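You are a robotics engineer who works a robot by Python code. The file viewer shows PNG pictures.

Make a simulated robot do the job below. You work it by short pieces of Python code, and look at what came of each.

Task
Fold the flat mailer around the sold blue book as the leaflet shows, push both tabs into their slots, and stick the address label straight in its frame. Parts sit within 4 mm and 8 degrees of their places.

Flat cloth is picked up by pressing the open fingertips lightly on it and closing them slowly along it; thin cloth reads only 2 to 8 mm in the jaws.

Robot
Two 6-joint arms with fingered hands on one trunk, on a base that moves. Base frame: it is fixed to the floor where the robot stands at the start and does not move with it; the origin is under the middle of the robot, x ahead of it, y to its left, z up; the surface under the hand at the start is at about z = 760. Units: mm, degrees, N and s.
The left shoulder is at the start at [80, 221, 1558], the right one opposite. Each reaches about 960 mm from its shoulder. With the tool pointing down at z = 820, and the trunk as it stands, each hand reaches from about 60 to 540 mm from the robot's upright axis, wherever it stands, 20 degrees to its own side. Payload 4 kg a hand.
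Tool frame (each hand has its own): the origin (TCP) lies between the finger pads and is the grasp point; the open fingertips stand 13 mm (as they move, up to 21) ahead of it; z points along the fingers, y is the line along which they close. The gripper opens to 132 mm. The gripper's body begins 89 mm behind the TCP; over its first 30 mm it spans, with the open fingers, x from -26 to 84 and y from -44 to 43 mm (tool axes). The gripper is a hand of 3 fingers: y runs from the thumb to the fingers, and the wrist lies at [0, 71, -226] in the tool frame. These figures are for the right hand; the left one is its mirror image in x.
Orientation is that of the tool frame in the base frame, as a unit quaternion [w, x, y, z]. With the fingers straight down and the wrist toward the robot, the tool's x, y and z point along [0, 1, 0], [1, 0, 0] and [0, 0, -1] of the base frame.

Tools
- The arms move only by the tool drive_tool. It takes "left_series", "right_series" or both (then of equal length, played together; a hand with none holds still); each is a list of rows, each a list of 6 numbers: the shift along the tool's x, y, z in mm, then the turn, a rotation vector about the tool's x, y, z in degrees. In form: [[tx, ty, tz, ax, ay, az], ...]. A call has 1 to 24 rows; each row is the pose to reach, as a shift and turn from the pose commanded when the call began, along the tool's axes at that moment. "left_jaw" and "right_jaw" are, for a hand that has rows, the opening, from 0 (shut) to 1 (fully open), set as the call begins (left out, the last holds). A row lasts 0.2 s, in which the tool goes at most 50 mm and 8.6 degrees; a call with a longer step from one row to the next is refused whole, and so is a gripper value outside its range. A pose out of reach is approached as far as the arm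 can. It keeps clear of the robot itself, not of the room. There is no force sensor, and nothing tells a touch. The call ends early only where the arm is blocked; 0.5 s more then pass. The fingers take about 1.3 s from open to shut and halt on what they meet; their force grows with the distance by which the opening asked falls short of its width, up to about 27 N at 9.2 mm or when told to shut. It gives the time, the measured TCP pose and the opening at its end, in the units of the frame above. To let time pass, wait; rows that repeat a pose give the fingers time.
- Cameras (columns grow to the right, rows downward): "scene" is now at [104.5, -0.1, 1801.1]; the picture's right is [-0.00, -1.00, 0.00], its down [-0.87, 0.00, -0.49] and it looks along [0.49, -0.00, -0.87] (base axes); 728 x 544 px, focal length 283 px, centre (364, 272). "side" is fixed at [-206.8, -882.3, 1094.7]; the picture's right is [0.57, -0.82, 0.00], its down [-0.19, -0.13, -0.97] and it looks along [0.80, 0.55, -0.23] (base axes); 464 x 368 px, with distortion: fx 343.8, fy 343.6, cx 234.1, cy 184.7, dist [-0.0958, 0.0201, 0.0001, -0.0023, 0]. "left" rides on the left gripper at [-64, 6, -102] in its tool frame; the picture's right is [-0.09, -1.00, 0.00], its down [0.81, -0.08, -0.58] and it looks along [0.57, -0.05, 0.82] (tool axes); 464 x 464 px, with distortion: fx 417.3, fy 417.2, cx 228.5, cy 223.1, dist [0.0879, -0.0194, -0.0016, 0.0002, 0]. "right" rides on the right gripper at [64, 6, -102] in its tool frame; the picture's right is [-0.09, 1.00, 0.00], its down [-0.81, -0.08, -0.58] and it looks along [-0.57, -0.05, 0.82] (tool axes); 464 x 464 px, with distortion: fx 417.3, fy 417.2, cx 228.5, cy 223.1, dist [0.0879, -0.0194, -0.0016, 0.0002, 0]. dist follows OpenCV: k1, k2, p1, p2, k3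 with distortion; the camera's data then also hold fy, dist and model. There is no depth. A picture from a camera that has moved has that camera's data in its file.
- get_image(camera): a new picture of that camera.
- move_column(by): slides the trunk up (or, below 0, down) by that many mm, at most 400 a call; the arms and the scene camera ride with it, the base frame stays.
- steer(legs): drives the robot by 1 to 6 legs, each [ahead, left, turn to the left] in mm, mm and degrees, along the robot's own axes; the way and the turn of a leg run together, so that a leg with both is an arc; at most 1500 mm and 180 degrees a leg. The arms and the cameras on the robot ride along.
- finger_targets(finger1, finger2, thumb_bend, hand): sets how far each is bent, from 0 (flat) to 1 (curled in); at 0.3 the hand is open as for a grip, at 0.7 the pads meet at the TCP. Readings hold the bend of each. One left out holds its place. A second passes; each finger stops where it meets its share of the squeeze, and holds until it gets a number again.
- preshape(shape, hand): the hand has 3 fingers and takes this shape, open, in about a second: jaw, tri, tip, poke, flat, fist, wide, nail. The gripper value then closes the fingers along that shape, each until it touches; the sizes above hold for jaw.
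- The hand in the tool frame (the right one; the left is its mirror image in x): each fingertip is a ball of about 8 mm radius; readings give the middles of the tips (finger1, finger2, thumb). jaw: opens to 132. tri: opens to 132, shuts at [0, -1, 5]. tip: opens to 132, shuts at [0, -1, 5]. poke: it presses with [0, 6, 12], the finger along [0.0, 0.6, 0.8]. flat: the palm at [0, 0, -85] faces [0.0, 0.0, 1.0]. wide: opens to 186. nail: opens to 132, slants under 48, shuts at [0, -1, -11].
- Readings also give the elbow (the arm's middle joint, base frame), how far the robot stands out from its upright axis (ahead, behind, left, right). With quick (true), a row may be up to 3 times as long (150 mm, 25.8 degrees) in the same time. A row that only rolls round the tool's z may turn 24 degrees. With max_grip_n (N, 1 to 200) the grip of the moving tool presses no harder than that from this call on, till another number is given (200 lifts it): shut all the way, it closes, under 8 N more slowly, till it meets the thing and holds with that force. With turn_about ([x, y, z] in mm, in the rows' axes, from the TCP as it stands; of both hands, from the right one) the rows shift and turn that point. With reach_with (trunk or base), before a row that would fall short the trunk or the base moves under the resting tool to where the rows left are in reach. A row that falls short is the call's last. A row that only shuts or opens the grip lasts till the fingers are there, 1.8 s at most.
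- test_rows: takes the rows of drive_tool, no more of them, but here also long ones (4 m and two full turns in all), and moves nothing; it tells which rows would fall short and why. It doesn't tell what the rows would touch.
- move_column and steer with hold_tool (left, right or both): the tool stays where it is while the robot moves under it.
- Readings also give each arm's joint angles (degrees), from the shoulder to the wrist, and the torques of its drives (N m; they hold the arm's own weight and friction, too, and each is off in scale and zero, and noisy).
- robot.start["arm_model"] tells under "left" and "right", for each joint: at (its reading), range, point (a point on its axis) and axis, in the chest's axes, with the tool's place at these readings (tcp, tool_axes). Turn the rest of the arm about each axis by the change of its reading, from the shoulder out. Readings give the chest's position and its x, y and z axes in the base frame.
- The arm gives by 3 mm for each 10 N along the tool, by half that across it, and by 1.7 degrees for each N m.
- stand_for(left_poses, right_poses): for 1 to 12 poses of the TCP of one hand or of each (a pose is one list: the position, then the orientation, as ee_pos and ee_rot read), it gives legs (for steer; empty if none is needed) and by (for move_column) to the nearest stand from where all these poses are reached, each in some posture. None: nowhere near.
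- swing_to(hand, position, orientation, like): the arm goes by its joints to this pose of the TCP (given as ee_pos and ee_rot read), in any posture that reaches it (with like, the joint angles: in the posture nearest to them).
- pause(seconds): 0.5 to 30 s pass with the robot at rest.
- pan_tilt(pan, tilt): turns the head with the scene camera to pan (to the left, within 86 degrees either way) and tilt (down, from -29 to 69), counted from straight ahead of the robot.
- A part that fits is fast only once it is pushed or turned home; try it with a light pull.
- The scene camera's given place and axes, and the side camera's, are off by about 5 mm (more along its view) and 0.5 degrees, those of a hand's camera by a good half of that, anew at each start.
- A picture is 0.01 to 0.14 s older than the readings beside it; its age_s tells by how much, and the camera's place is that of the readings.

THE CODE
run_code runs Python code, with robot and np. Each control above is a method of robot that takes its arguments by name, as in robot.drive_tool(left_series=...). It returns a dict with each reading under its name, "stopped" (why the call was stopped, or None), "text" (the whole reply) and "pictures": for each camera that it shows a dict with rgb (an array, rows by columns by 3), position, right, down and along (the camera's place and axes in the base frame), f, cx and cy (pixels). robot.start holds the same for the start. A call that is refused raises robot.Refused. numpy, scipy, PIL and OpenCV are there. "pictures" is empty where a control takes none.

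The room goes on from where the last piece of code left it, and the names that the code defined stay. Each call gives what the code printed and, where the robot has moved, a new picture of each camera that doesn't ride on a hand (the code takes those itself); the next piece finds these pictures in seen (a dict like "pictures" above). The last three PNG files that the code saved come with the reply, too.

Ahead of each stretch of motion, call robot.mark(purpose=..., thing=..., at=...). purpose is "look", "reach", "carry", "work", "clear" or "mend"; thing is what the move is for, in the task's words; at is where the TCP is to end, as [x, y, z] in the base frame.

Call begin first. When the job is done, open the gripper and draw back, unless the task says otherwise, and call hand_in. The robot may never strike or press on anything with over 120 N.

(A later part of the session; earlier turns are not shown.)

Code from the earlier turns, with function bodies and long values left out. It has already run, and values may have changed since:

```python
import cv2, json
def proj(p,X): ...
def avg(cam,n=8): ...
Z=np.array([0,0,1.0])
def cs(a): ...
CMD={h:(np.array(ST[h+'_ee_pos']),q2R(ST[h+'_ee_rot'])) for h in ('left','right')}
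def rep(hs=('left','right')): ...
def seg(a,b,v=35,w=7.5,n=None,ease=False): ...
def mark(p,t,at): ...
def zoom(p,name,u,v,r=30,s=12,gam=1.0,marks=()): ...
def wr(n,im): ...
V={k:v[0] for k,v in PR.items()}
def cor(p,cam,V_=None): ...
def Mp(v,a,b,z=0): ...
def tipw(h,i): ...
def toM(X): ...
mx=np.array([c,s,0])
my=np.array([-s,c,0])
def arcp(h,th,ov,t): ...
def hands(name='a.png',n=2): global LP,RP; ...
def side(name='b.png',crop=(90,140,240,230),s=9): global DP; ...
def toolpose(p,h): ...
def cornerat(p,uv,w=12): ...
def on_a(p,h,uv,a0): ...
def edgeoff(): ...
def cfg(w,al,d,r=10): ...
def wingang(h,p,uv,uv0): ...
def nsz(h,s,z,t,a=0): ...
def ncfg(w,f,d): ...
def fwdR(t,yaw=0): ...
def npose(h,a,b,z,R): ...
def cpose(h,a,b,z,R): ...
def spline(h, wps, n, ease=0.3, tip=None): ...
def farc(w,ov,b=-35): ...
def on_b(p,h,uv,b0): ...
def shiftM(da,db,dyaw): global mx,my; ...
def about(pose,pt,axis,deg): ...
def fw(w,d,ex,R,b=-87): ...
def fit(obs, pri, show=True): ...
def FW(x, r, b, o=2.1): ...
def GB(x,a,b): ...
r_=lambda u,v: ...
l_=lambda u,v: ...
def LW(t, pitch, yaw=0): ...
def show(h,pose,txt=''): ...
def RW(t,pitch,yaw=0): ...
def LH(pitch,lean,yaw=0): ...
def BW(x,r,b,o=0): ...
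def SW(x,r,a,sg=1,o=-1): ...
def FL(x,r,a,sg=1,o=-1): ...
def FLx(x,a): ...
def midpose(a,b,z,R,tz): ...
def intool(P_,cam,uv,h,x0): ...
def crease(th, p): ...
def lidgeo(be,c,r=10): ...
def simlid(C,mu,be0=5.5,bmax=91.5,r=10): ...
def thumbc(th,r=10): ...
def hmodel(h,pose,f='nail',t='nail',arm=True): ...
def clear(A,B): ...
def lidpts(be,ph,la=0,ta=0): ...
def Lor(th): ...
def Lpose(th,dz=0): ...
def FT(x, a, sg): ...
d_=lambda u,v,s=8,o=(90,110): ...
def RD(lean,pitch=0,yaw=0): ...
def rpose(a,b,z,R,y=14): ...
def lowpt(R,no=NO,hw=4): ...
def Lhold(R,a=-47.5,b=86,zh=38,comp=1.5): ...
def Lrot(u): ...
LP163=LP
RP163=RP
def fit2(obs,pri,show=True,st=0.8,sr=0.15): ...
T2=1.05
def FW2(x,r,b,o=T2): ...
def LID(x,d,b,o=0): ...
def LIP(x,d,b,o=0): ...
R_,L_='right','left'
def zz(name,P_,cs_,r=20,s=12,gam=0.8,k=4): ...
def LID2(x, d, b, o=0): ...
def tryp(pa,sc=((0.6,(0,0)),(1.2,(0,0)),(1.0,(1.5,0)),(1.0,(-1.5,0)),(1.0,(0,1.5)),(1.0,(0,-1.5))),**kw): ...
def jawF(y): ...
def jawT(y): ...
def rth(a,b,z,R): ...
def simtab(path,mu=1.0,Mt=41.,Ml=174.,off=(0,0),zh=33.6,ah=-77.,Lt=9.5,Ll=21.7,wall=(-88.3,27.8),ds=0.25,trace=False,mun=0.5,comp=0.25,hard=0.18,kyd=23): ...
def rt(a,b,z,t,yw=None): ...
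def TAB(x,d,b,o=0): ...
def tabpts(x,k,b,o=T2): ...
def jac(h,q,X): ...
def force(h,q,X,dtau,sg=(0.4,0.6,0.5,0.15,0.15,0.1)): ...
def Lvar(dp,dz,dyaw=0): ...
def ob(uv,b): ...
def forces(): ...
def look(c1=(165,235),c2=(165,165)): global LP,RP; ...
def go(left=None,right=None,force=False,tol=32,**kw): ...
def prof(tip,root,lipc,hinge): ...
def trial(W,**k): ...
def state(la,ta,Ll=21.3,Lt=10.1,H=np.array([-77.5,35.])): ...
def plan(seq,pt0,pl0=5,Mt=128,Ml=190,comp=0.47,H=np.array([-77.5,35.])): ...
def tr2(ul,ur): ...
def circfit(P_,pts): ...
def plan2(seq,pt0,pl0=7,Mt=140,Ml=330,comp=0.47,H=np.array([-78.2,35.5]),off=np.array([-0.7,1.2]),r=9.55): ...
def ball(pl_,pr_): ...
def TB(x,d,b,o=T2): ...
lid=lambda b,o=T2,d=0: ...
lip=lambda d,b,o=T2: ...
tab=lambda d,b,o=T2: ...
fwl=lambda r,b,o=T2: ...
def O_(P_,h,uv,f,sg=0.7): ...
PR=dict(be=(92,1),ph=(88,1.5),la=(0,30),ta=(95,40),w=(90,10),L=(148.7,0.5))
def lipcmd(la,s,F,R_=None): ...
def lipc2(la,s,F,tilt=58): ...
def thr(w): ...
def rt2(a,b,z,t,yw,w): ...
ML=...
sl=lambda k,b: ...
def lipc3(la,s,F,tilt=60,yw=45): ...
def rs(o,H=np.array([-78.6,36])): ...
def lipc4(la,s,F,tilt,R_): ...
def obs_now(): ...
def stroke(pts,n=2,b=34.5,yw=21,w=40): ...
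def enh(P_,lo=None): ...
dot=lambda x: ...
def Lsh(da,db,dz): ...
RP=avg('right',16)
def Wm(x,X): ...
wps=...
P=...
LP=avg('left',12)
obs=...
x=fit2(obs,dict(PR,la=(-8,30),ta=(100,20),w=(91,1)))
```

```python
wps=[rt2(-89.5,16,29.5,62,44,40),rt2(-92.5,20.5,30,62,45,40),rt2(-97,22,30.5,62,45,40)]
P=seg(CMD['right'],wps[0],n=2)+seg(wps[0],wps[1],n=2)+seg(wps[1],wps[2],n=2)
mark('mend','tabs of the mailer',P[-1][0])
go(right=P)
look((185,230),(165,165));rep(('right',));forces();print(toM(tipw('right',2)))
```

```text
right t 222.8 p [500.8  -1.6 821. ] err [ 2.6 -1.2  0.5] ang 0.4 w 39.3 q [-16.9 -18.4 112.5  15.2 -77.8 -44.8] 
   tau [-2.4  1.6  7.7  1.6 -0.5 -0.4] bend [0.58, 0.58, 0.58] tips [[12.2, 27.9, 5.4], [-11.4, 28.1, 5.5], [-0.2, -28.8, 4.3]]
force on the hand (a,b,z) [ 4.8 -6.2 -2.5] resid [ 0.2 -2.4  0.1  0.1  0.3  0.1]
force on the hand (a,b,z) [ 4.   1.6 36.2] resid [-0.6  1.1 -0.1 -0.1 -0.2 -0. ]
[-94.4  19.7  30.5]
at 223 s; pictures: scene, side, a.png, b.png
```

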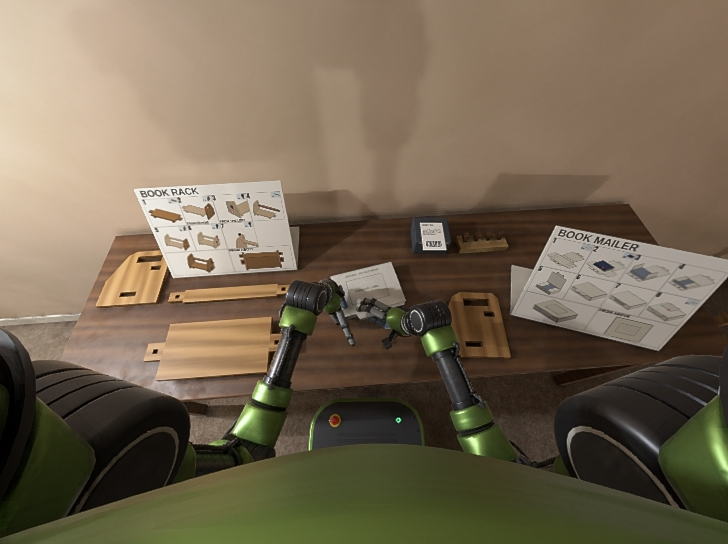

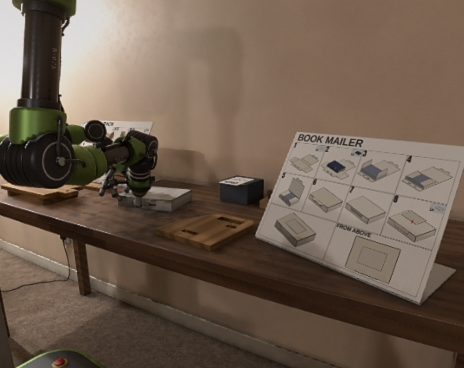

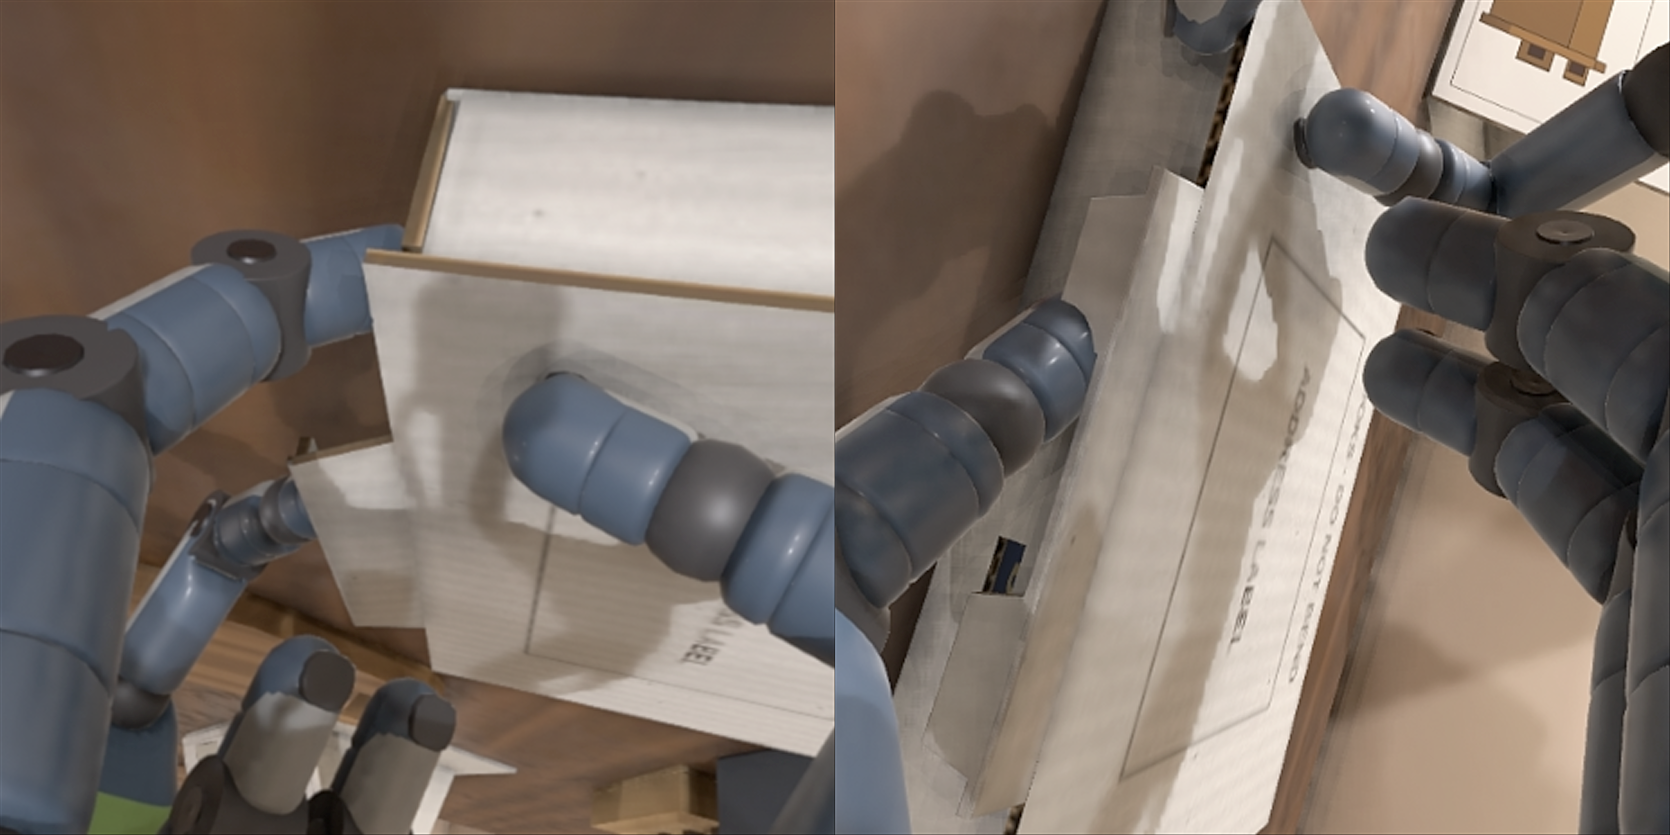

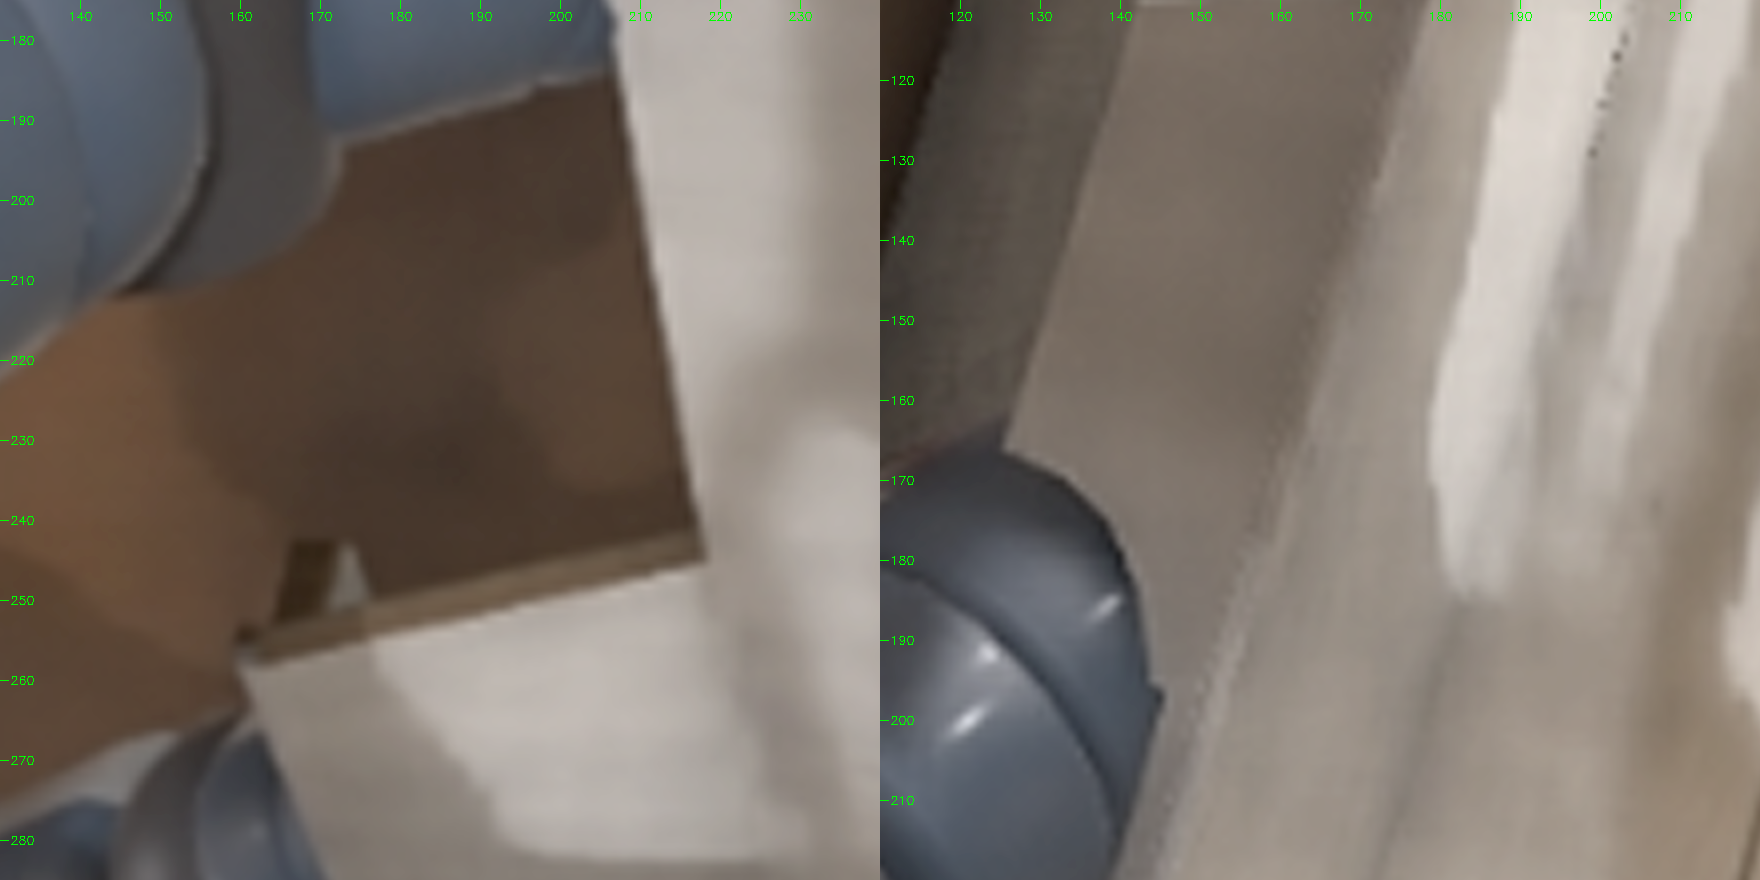

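```python
def qfit(lipc,tipo,tipi,show=True):
    # quick fit from the left picture: lip corner, tab tip outer and inner corner, hinge corner and far corners
    obs=[O_(LP,L_,lipc[0],lid(105.5)),O_(LP,L_,lipc[1],lid(56.2)),O_(LP,L_,lipc[2],lid(-56.2)),O_(LP,L_,lipc[3],lip(20.8,50.5)),O_(LP,L_,lipc[4],lip(20.8,-50.5),1.2),O_(LP,L_,tipo,tab(10.1,43.1)),O_(LP,L_,tipi,tab(10.1,43.1,-T2))]
    return fit2(obs,dict(PR,be=(91.8,0.3),ph=(88.3,0.3),la=(-8,30),ta=(95,30),w=(91,1)),show)
x=qfit([(201.6,146.2),(218.2,245),(236,348.6),(161.5,258.3),(197.5,347.5)],(166.3,242.7),(172.5,242.7))
P=seg(CMD['right'],rt2(-102,22.5,31.3,62,47,40),n=3)
mark('mend','tabs of the mailer',P[-1][0])
go(right=P)
look((185,240),(165,165));rep(('right',));forces();print(toM(tipw('right',2)))
```

```text
da=-1.0(1.1) db=-1.1(1.0) dy=-0.3(0.2) dz=-0.1(0.3) be=91.9(0.3) ph=88.4(0.3) la=-14.5(0.9) ta=92.9(1.7) w=91.0(1.0) L=148.7(0.5) 
 res [1.0, 2.4, 1.1, 1.7, 0.3, 0.6, 0.6] 
 cam [0.0, 0.0, 0.4, 0.1, 0.0, -0.0]
right t 223.8 p [496.   -2.  821.3] err [ 3.1 -0.9  0. ] ang 0.6 w 40.4 q [-16.1 -18.4 112.8  15.7 -78.8 -47.5] 
   tau [-1.5  1.4  7.7  1.5 -0.8 -0.3] bend [0.58, 0.58, 0.58] tips [[12.2, 27.9, 5.4], [-11.4, 28.1, 5.5], [-0.2, -28.8, 4.3]]
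force on the hand (a,b,z) [ 6.3 -4.3 -3.6] resid [ 0.5 -2.1 -0.1  0.2  0.3  0.1]
force on the hand (a,b,z) [ 3.2  1.1 36.7] resid [-0.5  1.8 -0.4 -0.1 -0.2 -0.1]
[-98.8  20.3  30.8]
at 224 s; pictures: scene, side, a.png, b.png
```

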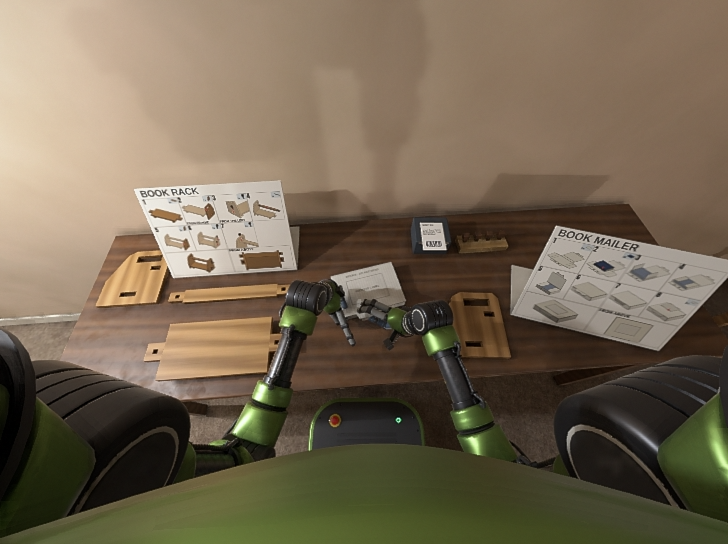

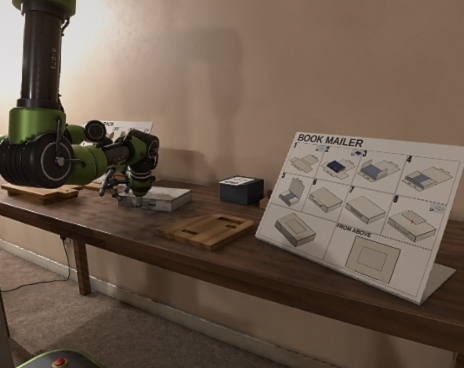

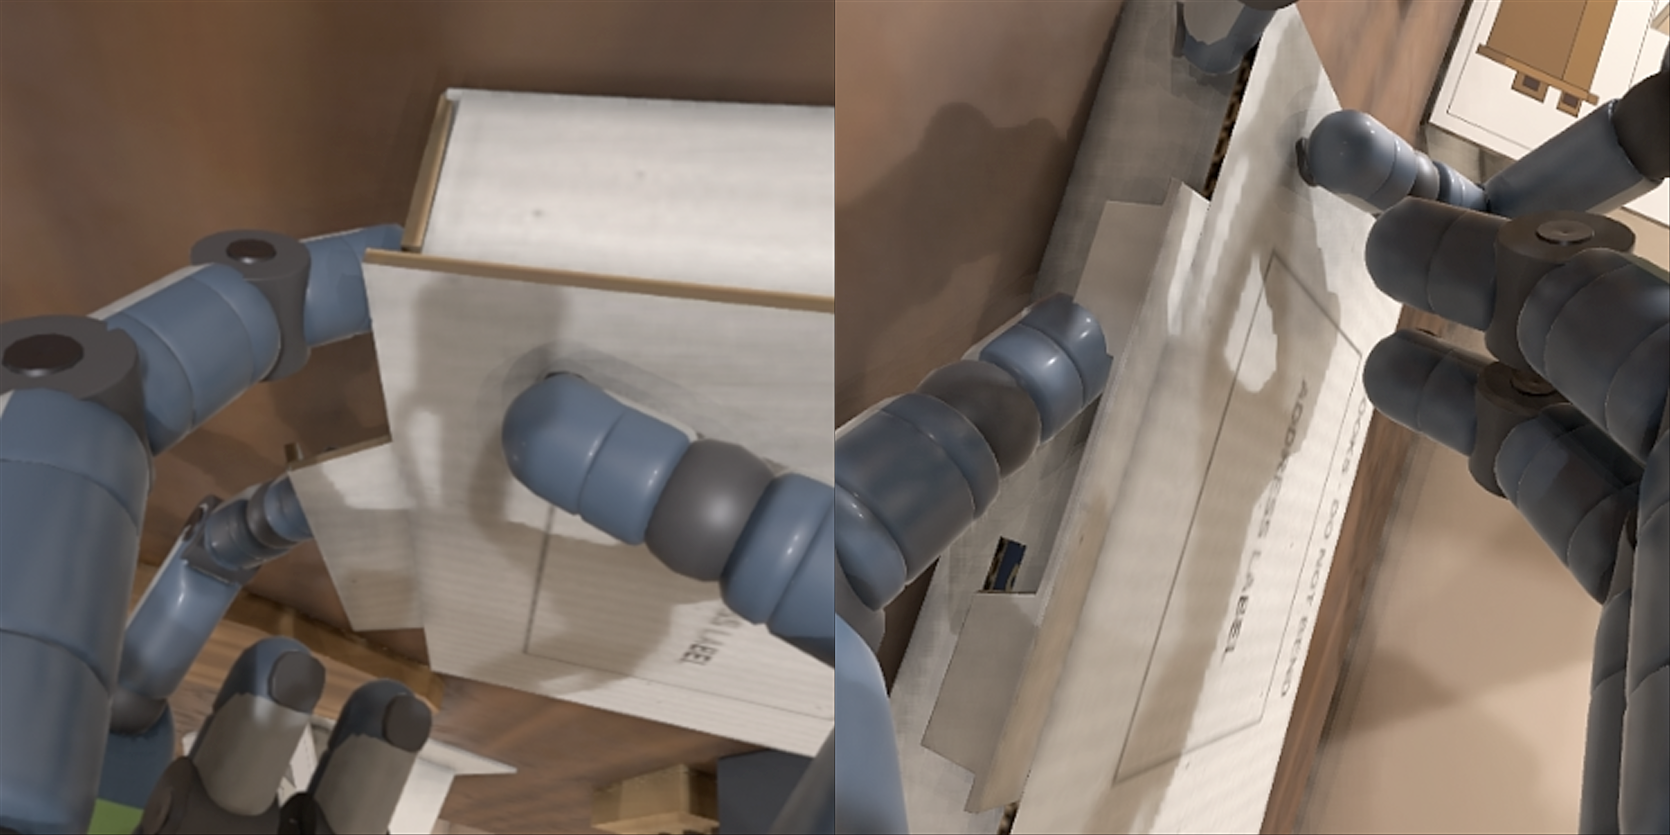

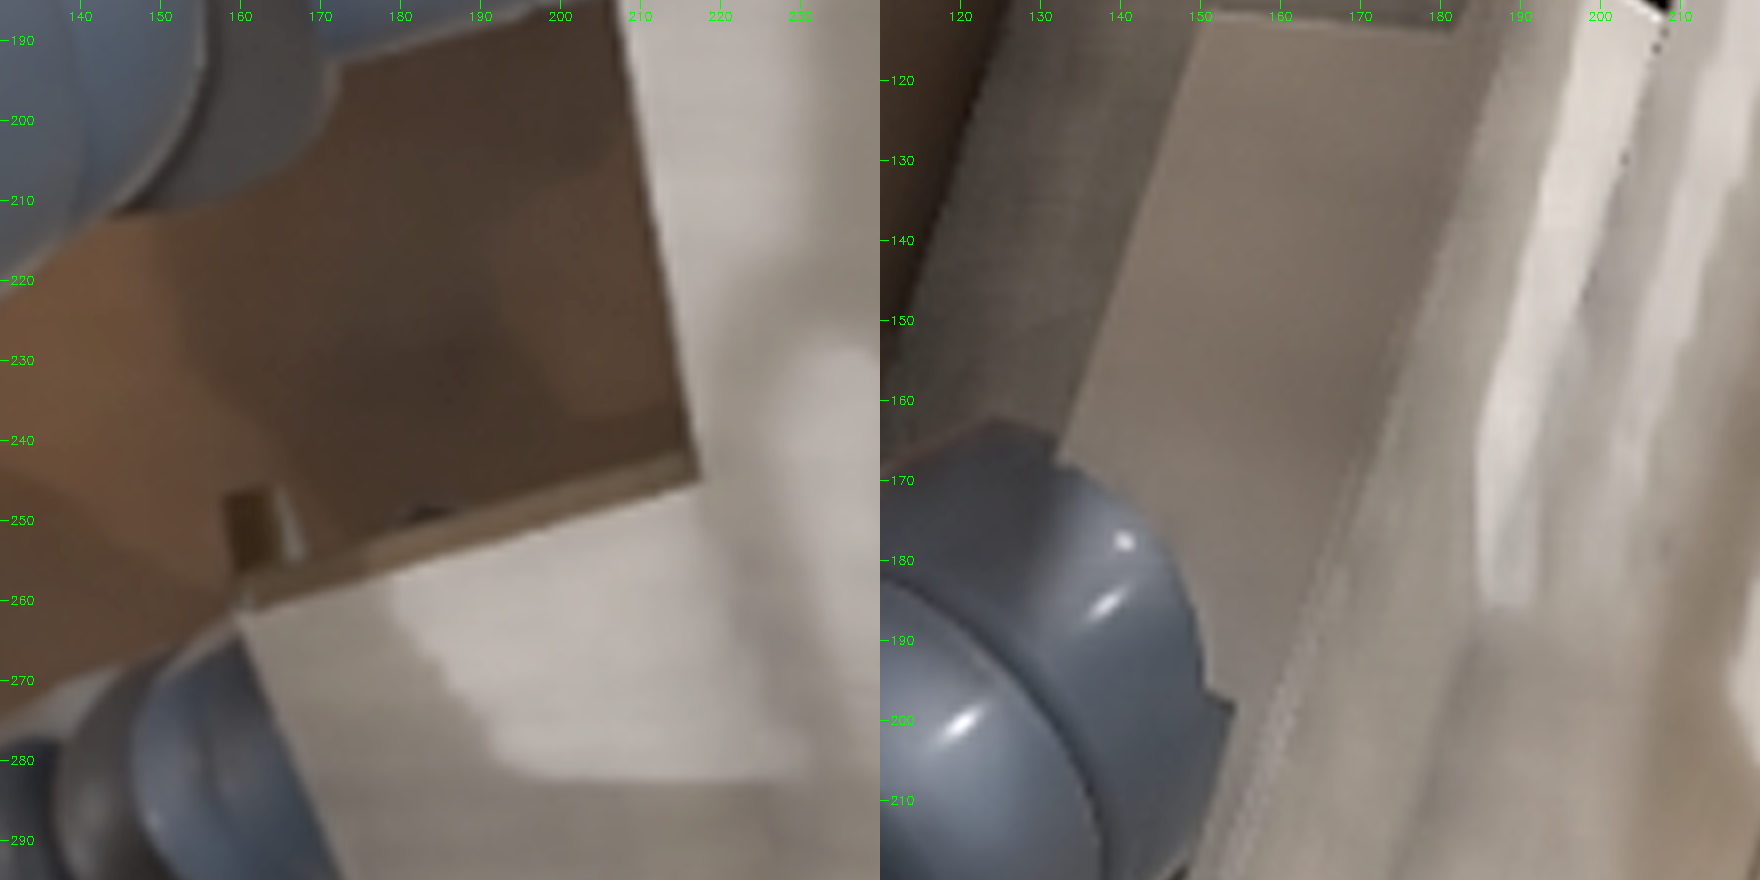

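```python
x=qfit([(201.3,146),(217.8,245),(235.6,348.6),(160.8,262),(197,350)],(157.8,246.8),(164.2,245.7))
```

```text
da=-1.2(1.1) db=-0.8(1.0) dy=-0.5(0.2) dz=-0.0(0.3) be=91.9(0.3) ph=88.4(0.3) la=-17.8(0.9) ta=79.7(1.8) w=91.0(1.0) L=148.7(0.5) 
 res [1.1, 2.6, 1.4, 1.8, 0.3, 0.9, 0.6] 
 cam [0.0, 0.0, 0.3, 0.1, 0.0, -0.0]
at 224 s; pictures: none, as the robot has not moved
```

```python
P=seg(CMD['right'],rt2(-104.5,23,31.8,62,47,40),n=2)
mark('mend','tabs of the mailer',P[-1][0])
go(right=P)
LPl=avg('left',8);forces();print(toM(tipw('right',2)))
w1=rt2(-101,16,31,62,45,40);w2=rt2(-99.5,8,30,61,41,40)
go(right=seg(CMD['right'],w1,n=2)+seg(w1,w2,n=1))
look((185,240),(165,165));rep(('right',));forces();print(toM(tipw('right',2)))
wr('c.png',zoom(LPl,None,185,240,55,8,0.8))
```

```text
force on the hand (a,b,z) [ 0.2 -3.2 -1.8] resid [ 0.1 -2.9  0.2  0.2  0.4  0.2]
force on the hand (a,b,z) [ 4.2  0.6 35.8] resid [-0.7  1.7 -0.3 -0.2 -0.2 -0.1]
[-105.1   21.9   27.6]
right t 226.0 p [501.4 -14.9 818.3] err [ 1.  -0.4 -1.5] ang 0.4 w 39.4 q [-15.8 -19.5 113.6  14.1 -78.2 -42. ] 
   tau [-0.1  3.4  8.4  0.3  0.6  0.2] bend [0.58, 0.58, 0.58] tips [[12.2, 27.9, 5.4], [-11.4, 28.1, 5.5], [-0.1, -28.0, 3.8]]
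force on the hand (a,b,z) [ 0.1 -0.5 -1.6] resid [-0.2 -2.9  0.3  0.1  0.4  0.1]
force on the hand (a,b,z) [ 4.1  0.1 35.4] resid [-0.6  1.3 -0.2 -0.1 -0.2 -0. ]
[-98.4   7.1  28.9]
at 226 s; pictures: scene, side, a.png, b.png, c.png
```

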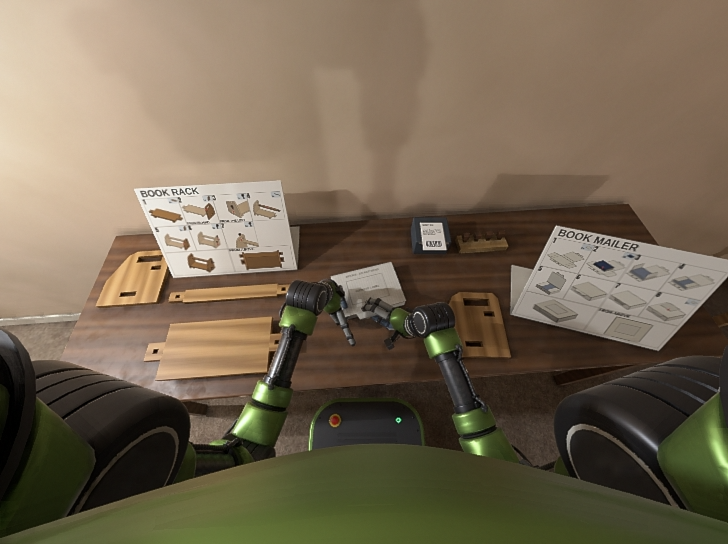

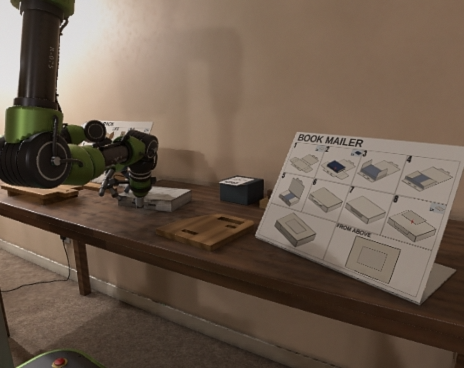

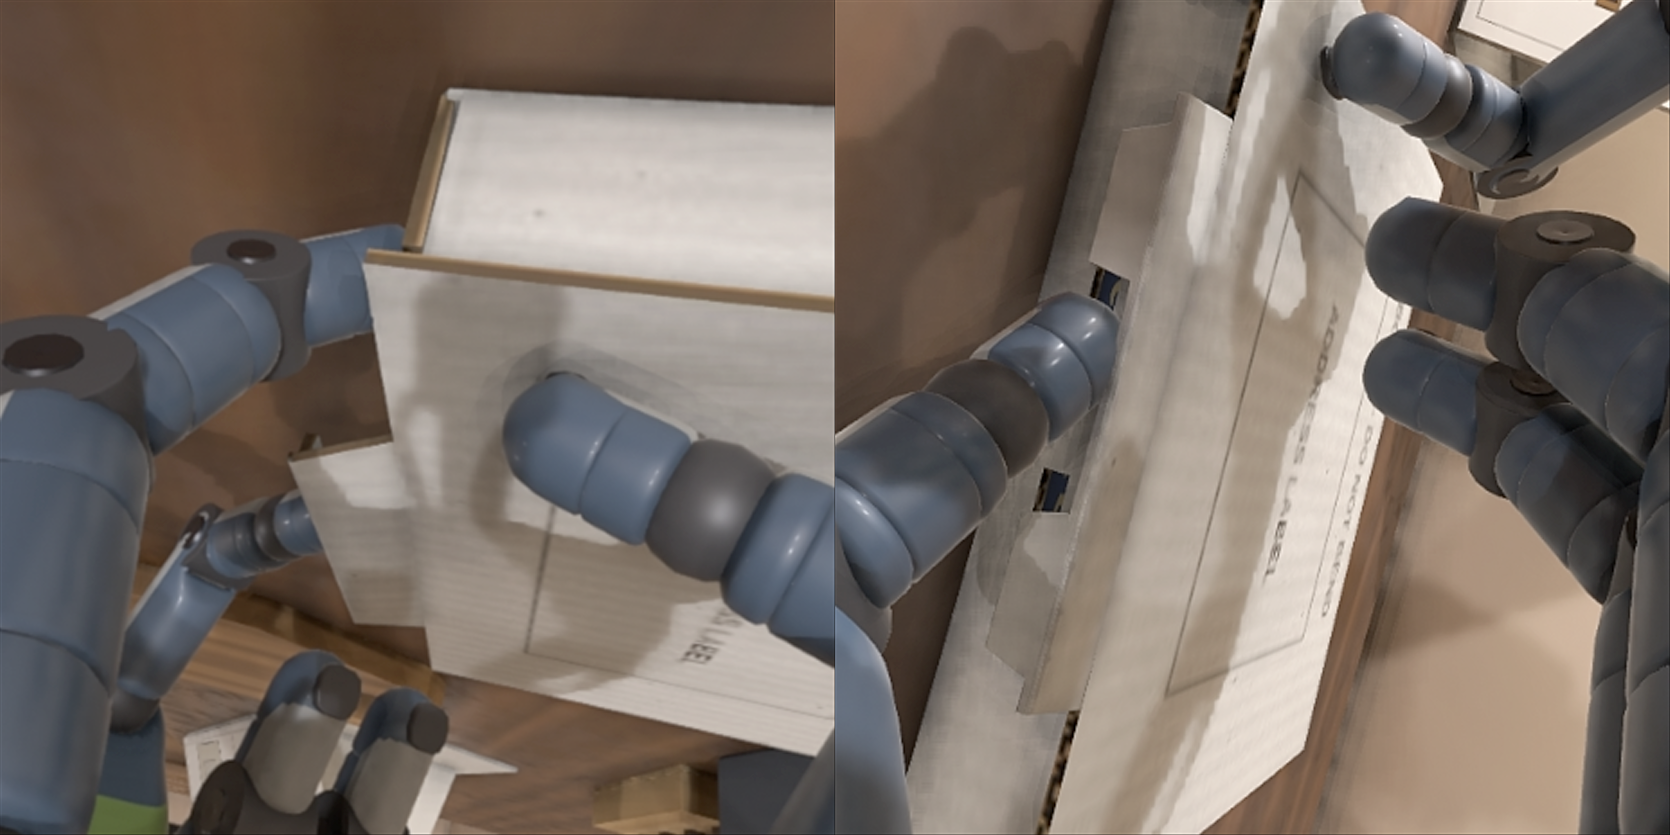

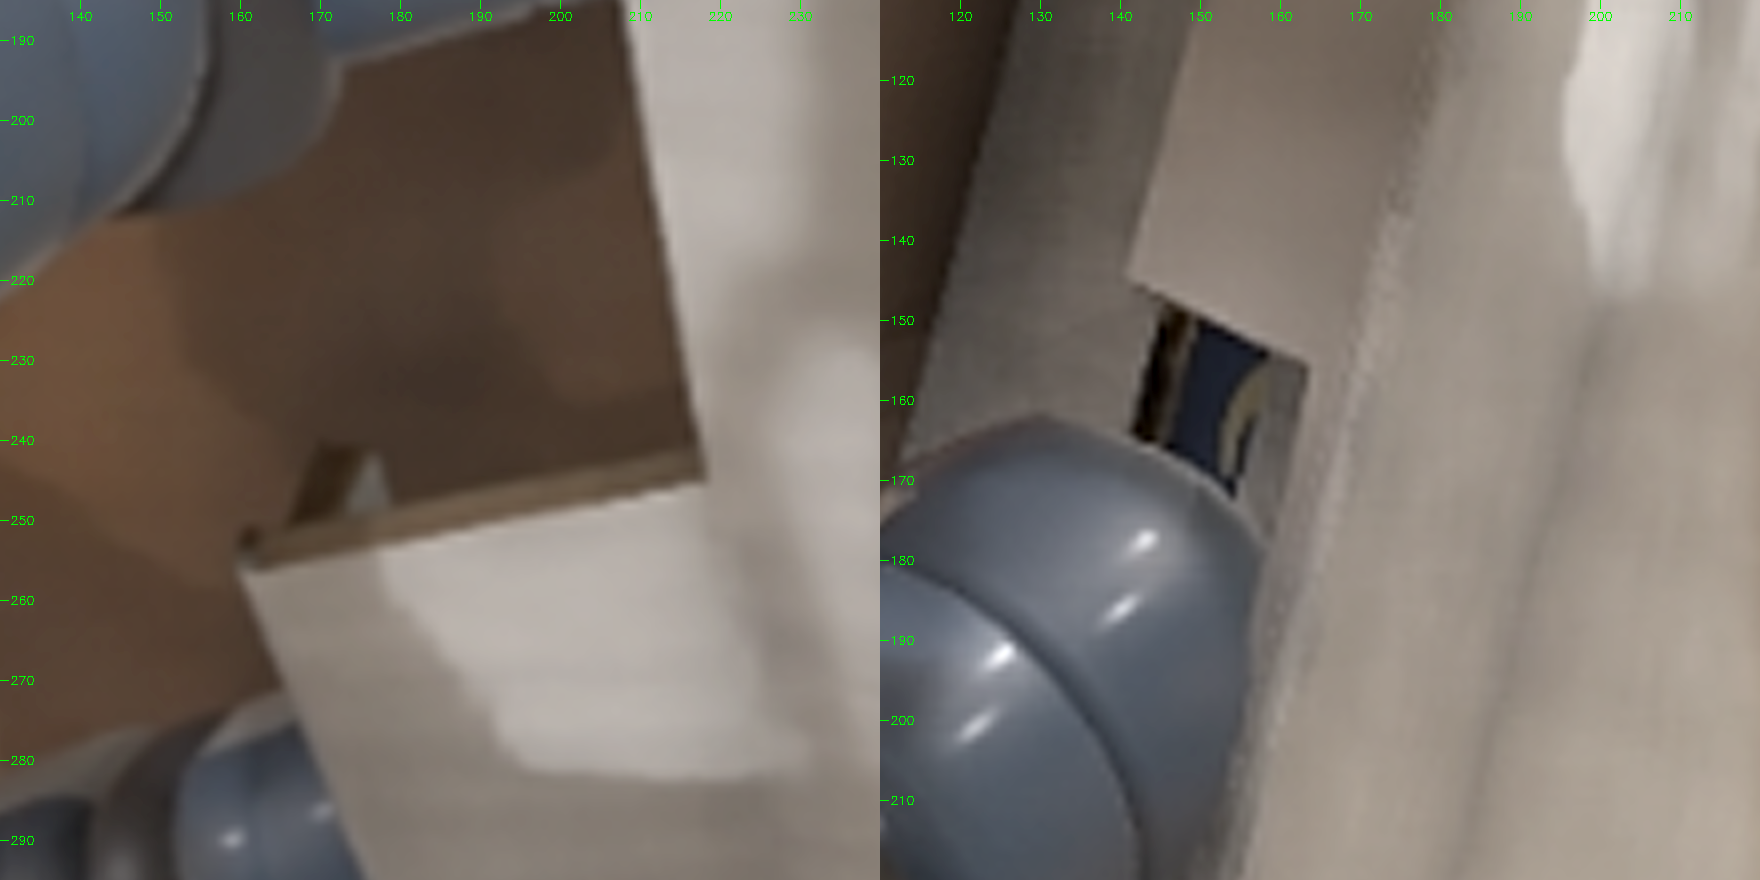

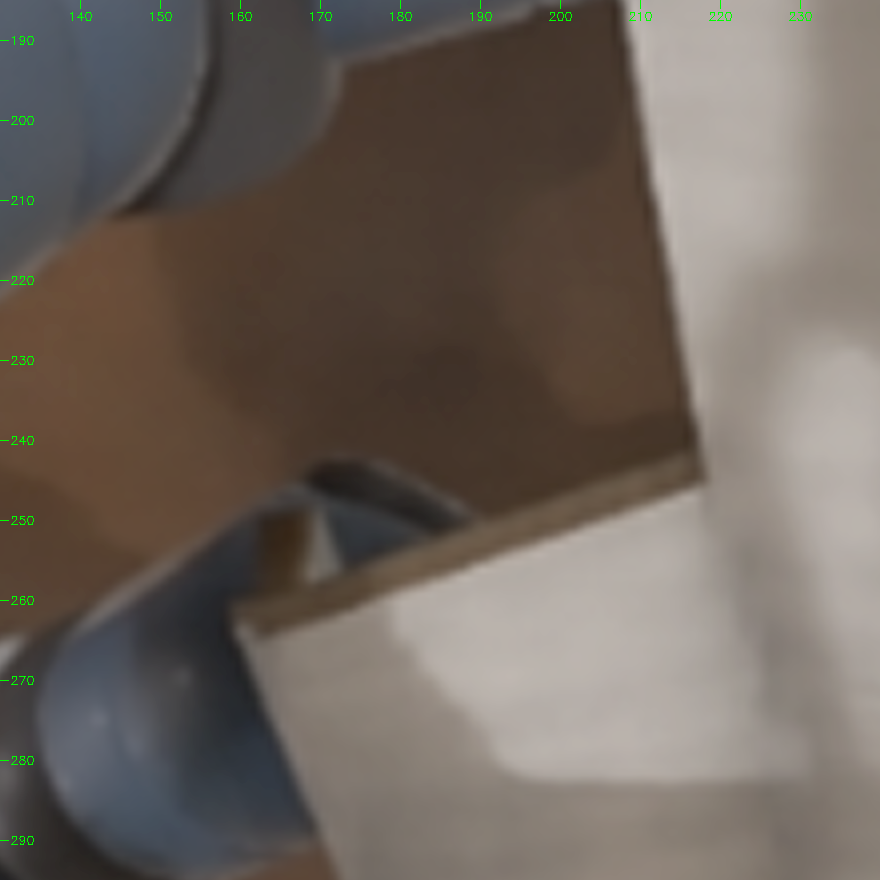

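```python
x=qfit([(201.9,146.2),(218.4,245),(236,348.6),(161.5,256.5),(197.5,346)],(170.2,240.5),(176.2,241.2))
zz('a.png',LP,[(168,248),(218,244),(205,144),(240,372),(197,345),(251,52),(236,348),(232,138)],r=14,s=16,gam=0.65)
zz('b.png',RP,[(160,72),(195,52),(221,66),(141,145),(85,359),(103,394),(119,262),(134,395)],r=14,s=16)
```

```text
da=-1.3(1.1) db=-0.9(1.0) dy=-0.4(0.2) dz=-0.0(0.3) be=91.9(0.3) ph=88.4(0.3) la=-12.1(1.0) ta=98.7(1.7) w=91.0(1.0) L=148.7(0.5) 
 res [1.1, 2.5, 1.1, 1.9, 0.3, 0.5, 0.6] 
 cam [0.0, 0.0, 0.3, 0.0, 0.0, -0.0]
at 226 s; pictures: a.png, b.png
```

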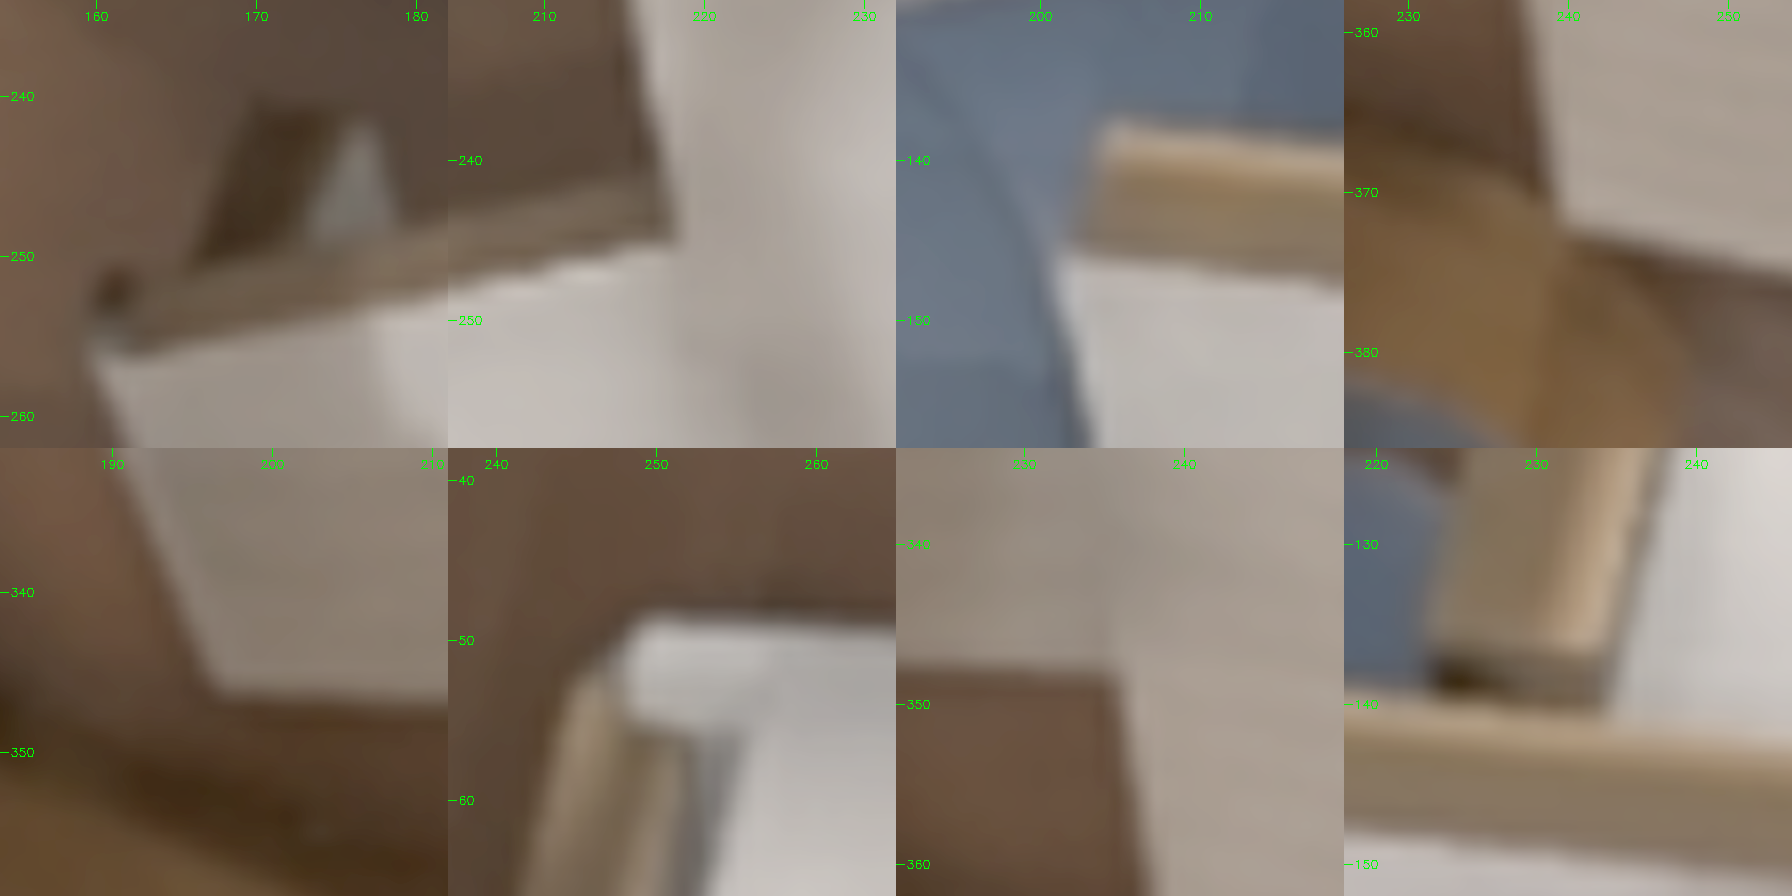

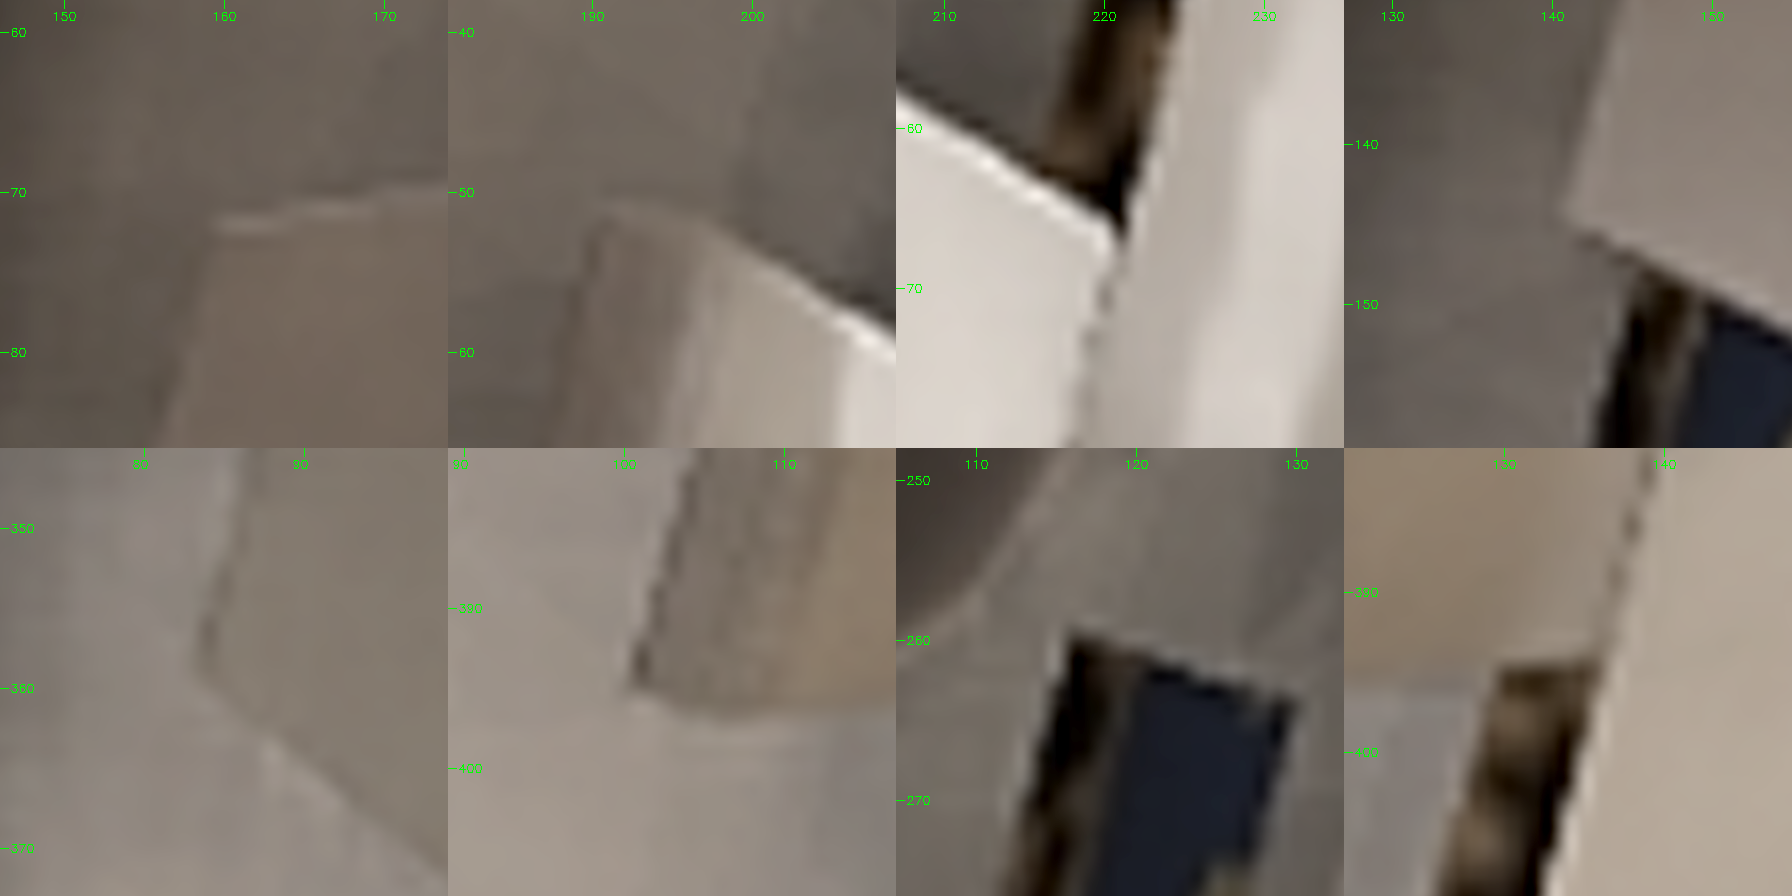

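```python
obs=[O_(LP,L_,(201.6,146),lid(105.5)),O_(LP,L_,(239.6,372),lid(-105.5)),O_(LP,L_,(218.4,245),lid(56.2)),O_(LP,L_,(235.8,348.2),lid(-56.2)),
 O_(LP,L_,(161.5,256.7),lip(20.8,50.5),1.2),O_(LP,L_,(197.3,346.3),lip(20.8,-50.5),1.2),
 O_(LP,L_,(170,240),tab(10.1,43.1),1),O_(LP,L_,(176.2,241),tab(10.1,43.1,-T2)),
 O_(RP,R_,(159.3,71.7),tab(10.1,43.1)),O_(RP,R_,(140.6,144.7),tab(10.1,20.7)),O_(RP,R_,(83.3,359.3),tab(10.1,-43.1),1.2),O_(RP,R_,(221.3,66.3),lid(56.2)),O_(RP,R_,(136,394.3),lid(-56.2)),
 O_(RP,R_,(197,52),lip(20.8,50.5),1.2),O_(RP,R_,(107,396.8),lip(20.8,-50.5),1.2),
 O_(RP,R_,(115.8,259.5),fwl(12.5,-17.1)),O_(RP,R_,(130.2,263.8),fwl(19.2,-17.1))]
x=fit2(obs,dict(PR,la=(-8,30),ta=(100,20),w=(91,1)))
print(LID(x,x['L'],0),TB(x,10.1,0,0))
```

```text
da=-0.6(0.9) db=0.7(0.8) dy=-0.4(0.2) dz=-0.1(0.3) be=91.5(0.7) ph=88.6(0.8) la=-12.0(0.7) ta=100.0(1.3) w=90.7(1.0) L=148.4(0.5) 
 res [2.1, 0.4, 2.3, 0.5, 0.9, 0.5, 0.9, 0.3, 0.7, 1.4, 0.9, 1.2, 0.6, 2.0, 0.9, 0.4, 0.2] 
 cam [0.7, 1.0, 0.3, 0.1, -0.0, -0.0, -0.7, -1.0, 0.5, -0.0, -0.0, -0.0]
(np.float64(-76.88922499929608), 0, np.float64(35.71591554553929)) (np.float64(-97.58312557285305), 0, np.float64(29.90266883981455))
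at 226 s; pictures: none, as the robot has not moved
```

```python
xn=x
RP=avg('right',16)
wr('a.png',np.hstack([zoom(RP,None,152,162,18,24,0.6),zoom(RP,None,121,272,18,24,0.6)]))
# rectify the spine in the earlier left picture
obs=[O_(RP163,R_,(406.3,39.8),dot,0.3),O_(LP163,L_,(306.2,23.2),dot,0.3),
 O_(RP163,R_,(127.6,102),fwl(0,-105.5),1.5),O_(RP163,R_,(129.6,143),fwl(34.3,-105.5)),O_(RP163,R_,(132.7,148.6),fwl(34.3,-105.5,-T2)),
 O_(RP163,R_,(238,68.7),fwl(12.5,-47)),O_(RP163,R_,(241.3,76.2),fwl(19.2,-47)),O_(RP163,R_,(300.6,42.2),fwl(12.5,-17.1)),O_(RP163,R_,(304.5,49),fwl(19.2,-17.1)),O_(RP163,R_,(376.6,8),fwl(12.5,17.1)),O_(RP163,R_,(381.7,14.8),fwl(19.2,17.1)),
 O_(LP163,L_,(266.3,91.7),lid(56.2)),O_(LP163,L_,(456.6,155.7),lid(105.5)),O_(LP163,L_,(462.7,147.3),lid(105.5,-T2)),
 O_(RP163,R_,(213.5,213.5),lambda x:LID(x,0,-105.5,0),2)]
x163=fit2(obs,dict(da=(-15,30),db=(-5,30),dy=(-5,10),be=(92,10),ph=(50,30),w=(60,20),L=(148.7,0.5),qa=(-65,20),qb=(20,30),qz=(20,20)))
def rect(P_,cam,x,a,b0,b1,z0,z1,s=12,off=(0,0)):
    q=cor(P_,cam);bs=np.arange(b0,b1,-1/s);zs=np.arange(z1,z0,-1/s);B,Zz=np.meshgrid(bs,zs)
    c,sn=cs(x['dy']);A=x['da']+a*c-B*sn;Bb=x['db']+a*sn+B*c
    o=Mp(V,0,0,0);X=o+A[...,None]*mx+Bb[...,None]*my+(Zz[...,None]+x['dz'])*Z
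    uv=(proj(q,X.reshape(-1,3))+off).reshape(*B.shape,2).astype(np.float32)
    im=cv2.remap(P_['rgb'],uv[...,0],uv[...,1],cv2.INTER_CUBIC);im=(255*(im/255.)**0.6).astype(np.uint8)
    for z in range(int(z0),int(z1)+1,5): cv2.line(im,(0,int((z1-z)*s)),(14,int((z1-z)*s)),(0,255,0));cv2.putText(im,str(z),(16,int((z1-z)*s)+4),0,0.4,(0,255,0))
    for b in range(int(b0),int(b1),-10): cv2.line(im,(int((b0-b)*s),0),(int((b0-b)*s),10),(0,255,0));cv2.putText(im,str(b),(int((b0-b)*s)-8,24),0,0.4,(0,255,0))
    return im
offL=np.array([306.2,23.2])-proj(cor(LP163,'left'),Wm(x163,dot(x163))[None])[0]
offR=np.array([130.2,263.8])-proj(cor(RP,'right'),Wm(xn,FW2(xn,19.2,-17.1))[None])[0];print(offL,offR)
wr('b.png',np.vstack([rect(LP163,'left',x163,x163['qa'],60,-40,0,30,off=offL),rect(RP,'right',xn,-65.8,60,-40,0,30,off=offR),rect(RP,'right',xn,-69,60,-40,0,30,off=offR)]))
```

```text
da=-11.7(1.0) db=-9.3(0.7) dy=-7.9(0.3) dz=-0.3(0.3) be=89.5(2.4) ph=72.1(2.7) w=61.4(1.1) L=148.6(0.5) qa=-65.8(1.0) qb=28.4(0.4) qz=22.2(0.5) 
 res [0.3, 0.3, 0.5, 1.9, 1.8, 1.7, 1.0, 0.5, 0.4, 1.1, 0.4, 0.4, 1.2, 1.0, 1.2] 
 cam [-0.8, -0.2, 1.2, 0.1, -0.0, -0.0, 0.8, 0.2, 1.5, 0.2, 0.1, 0.1]
[ 3.6 -4.7] [ 0.9 -2.4]
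at 226 s; pictures: a.png, b.png
```

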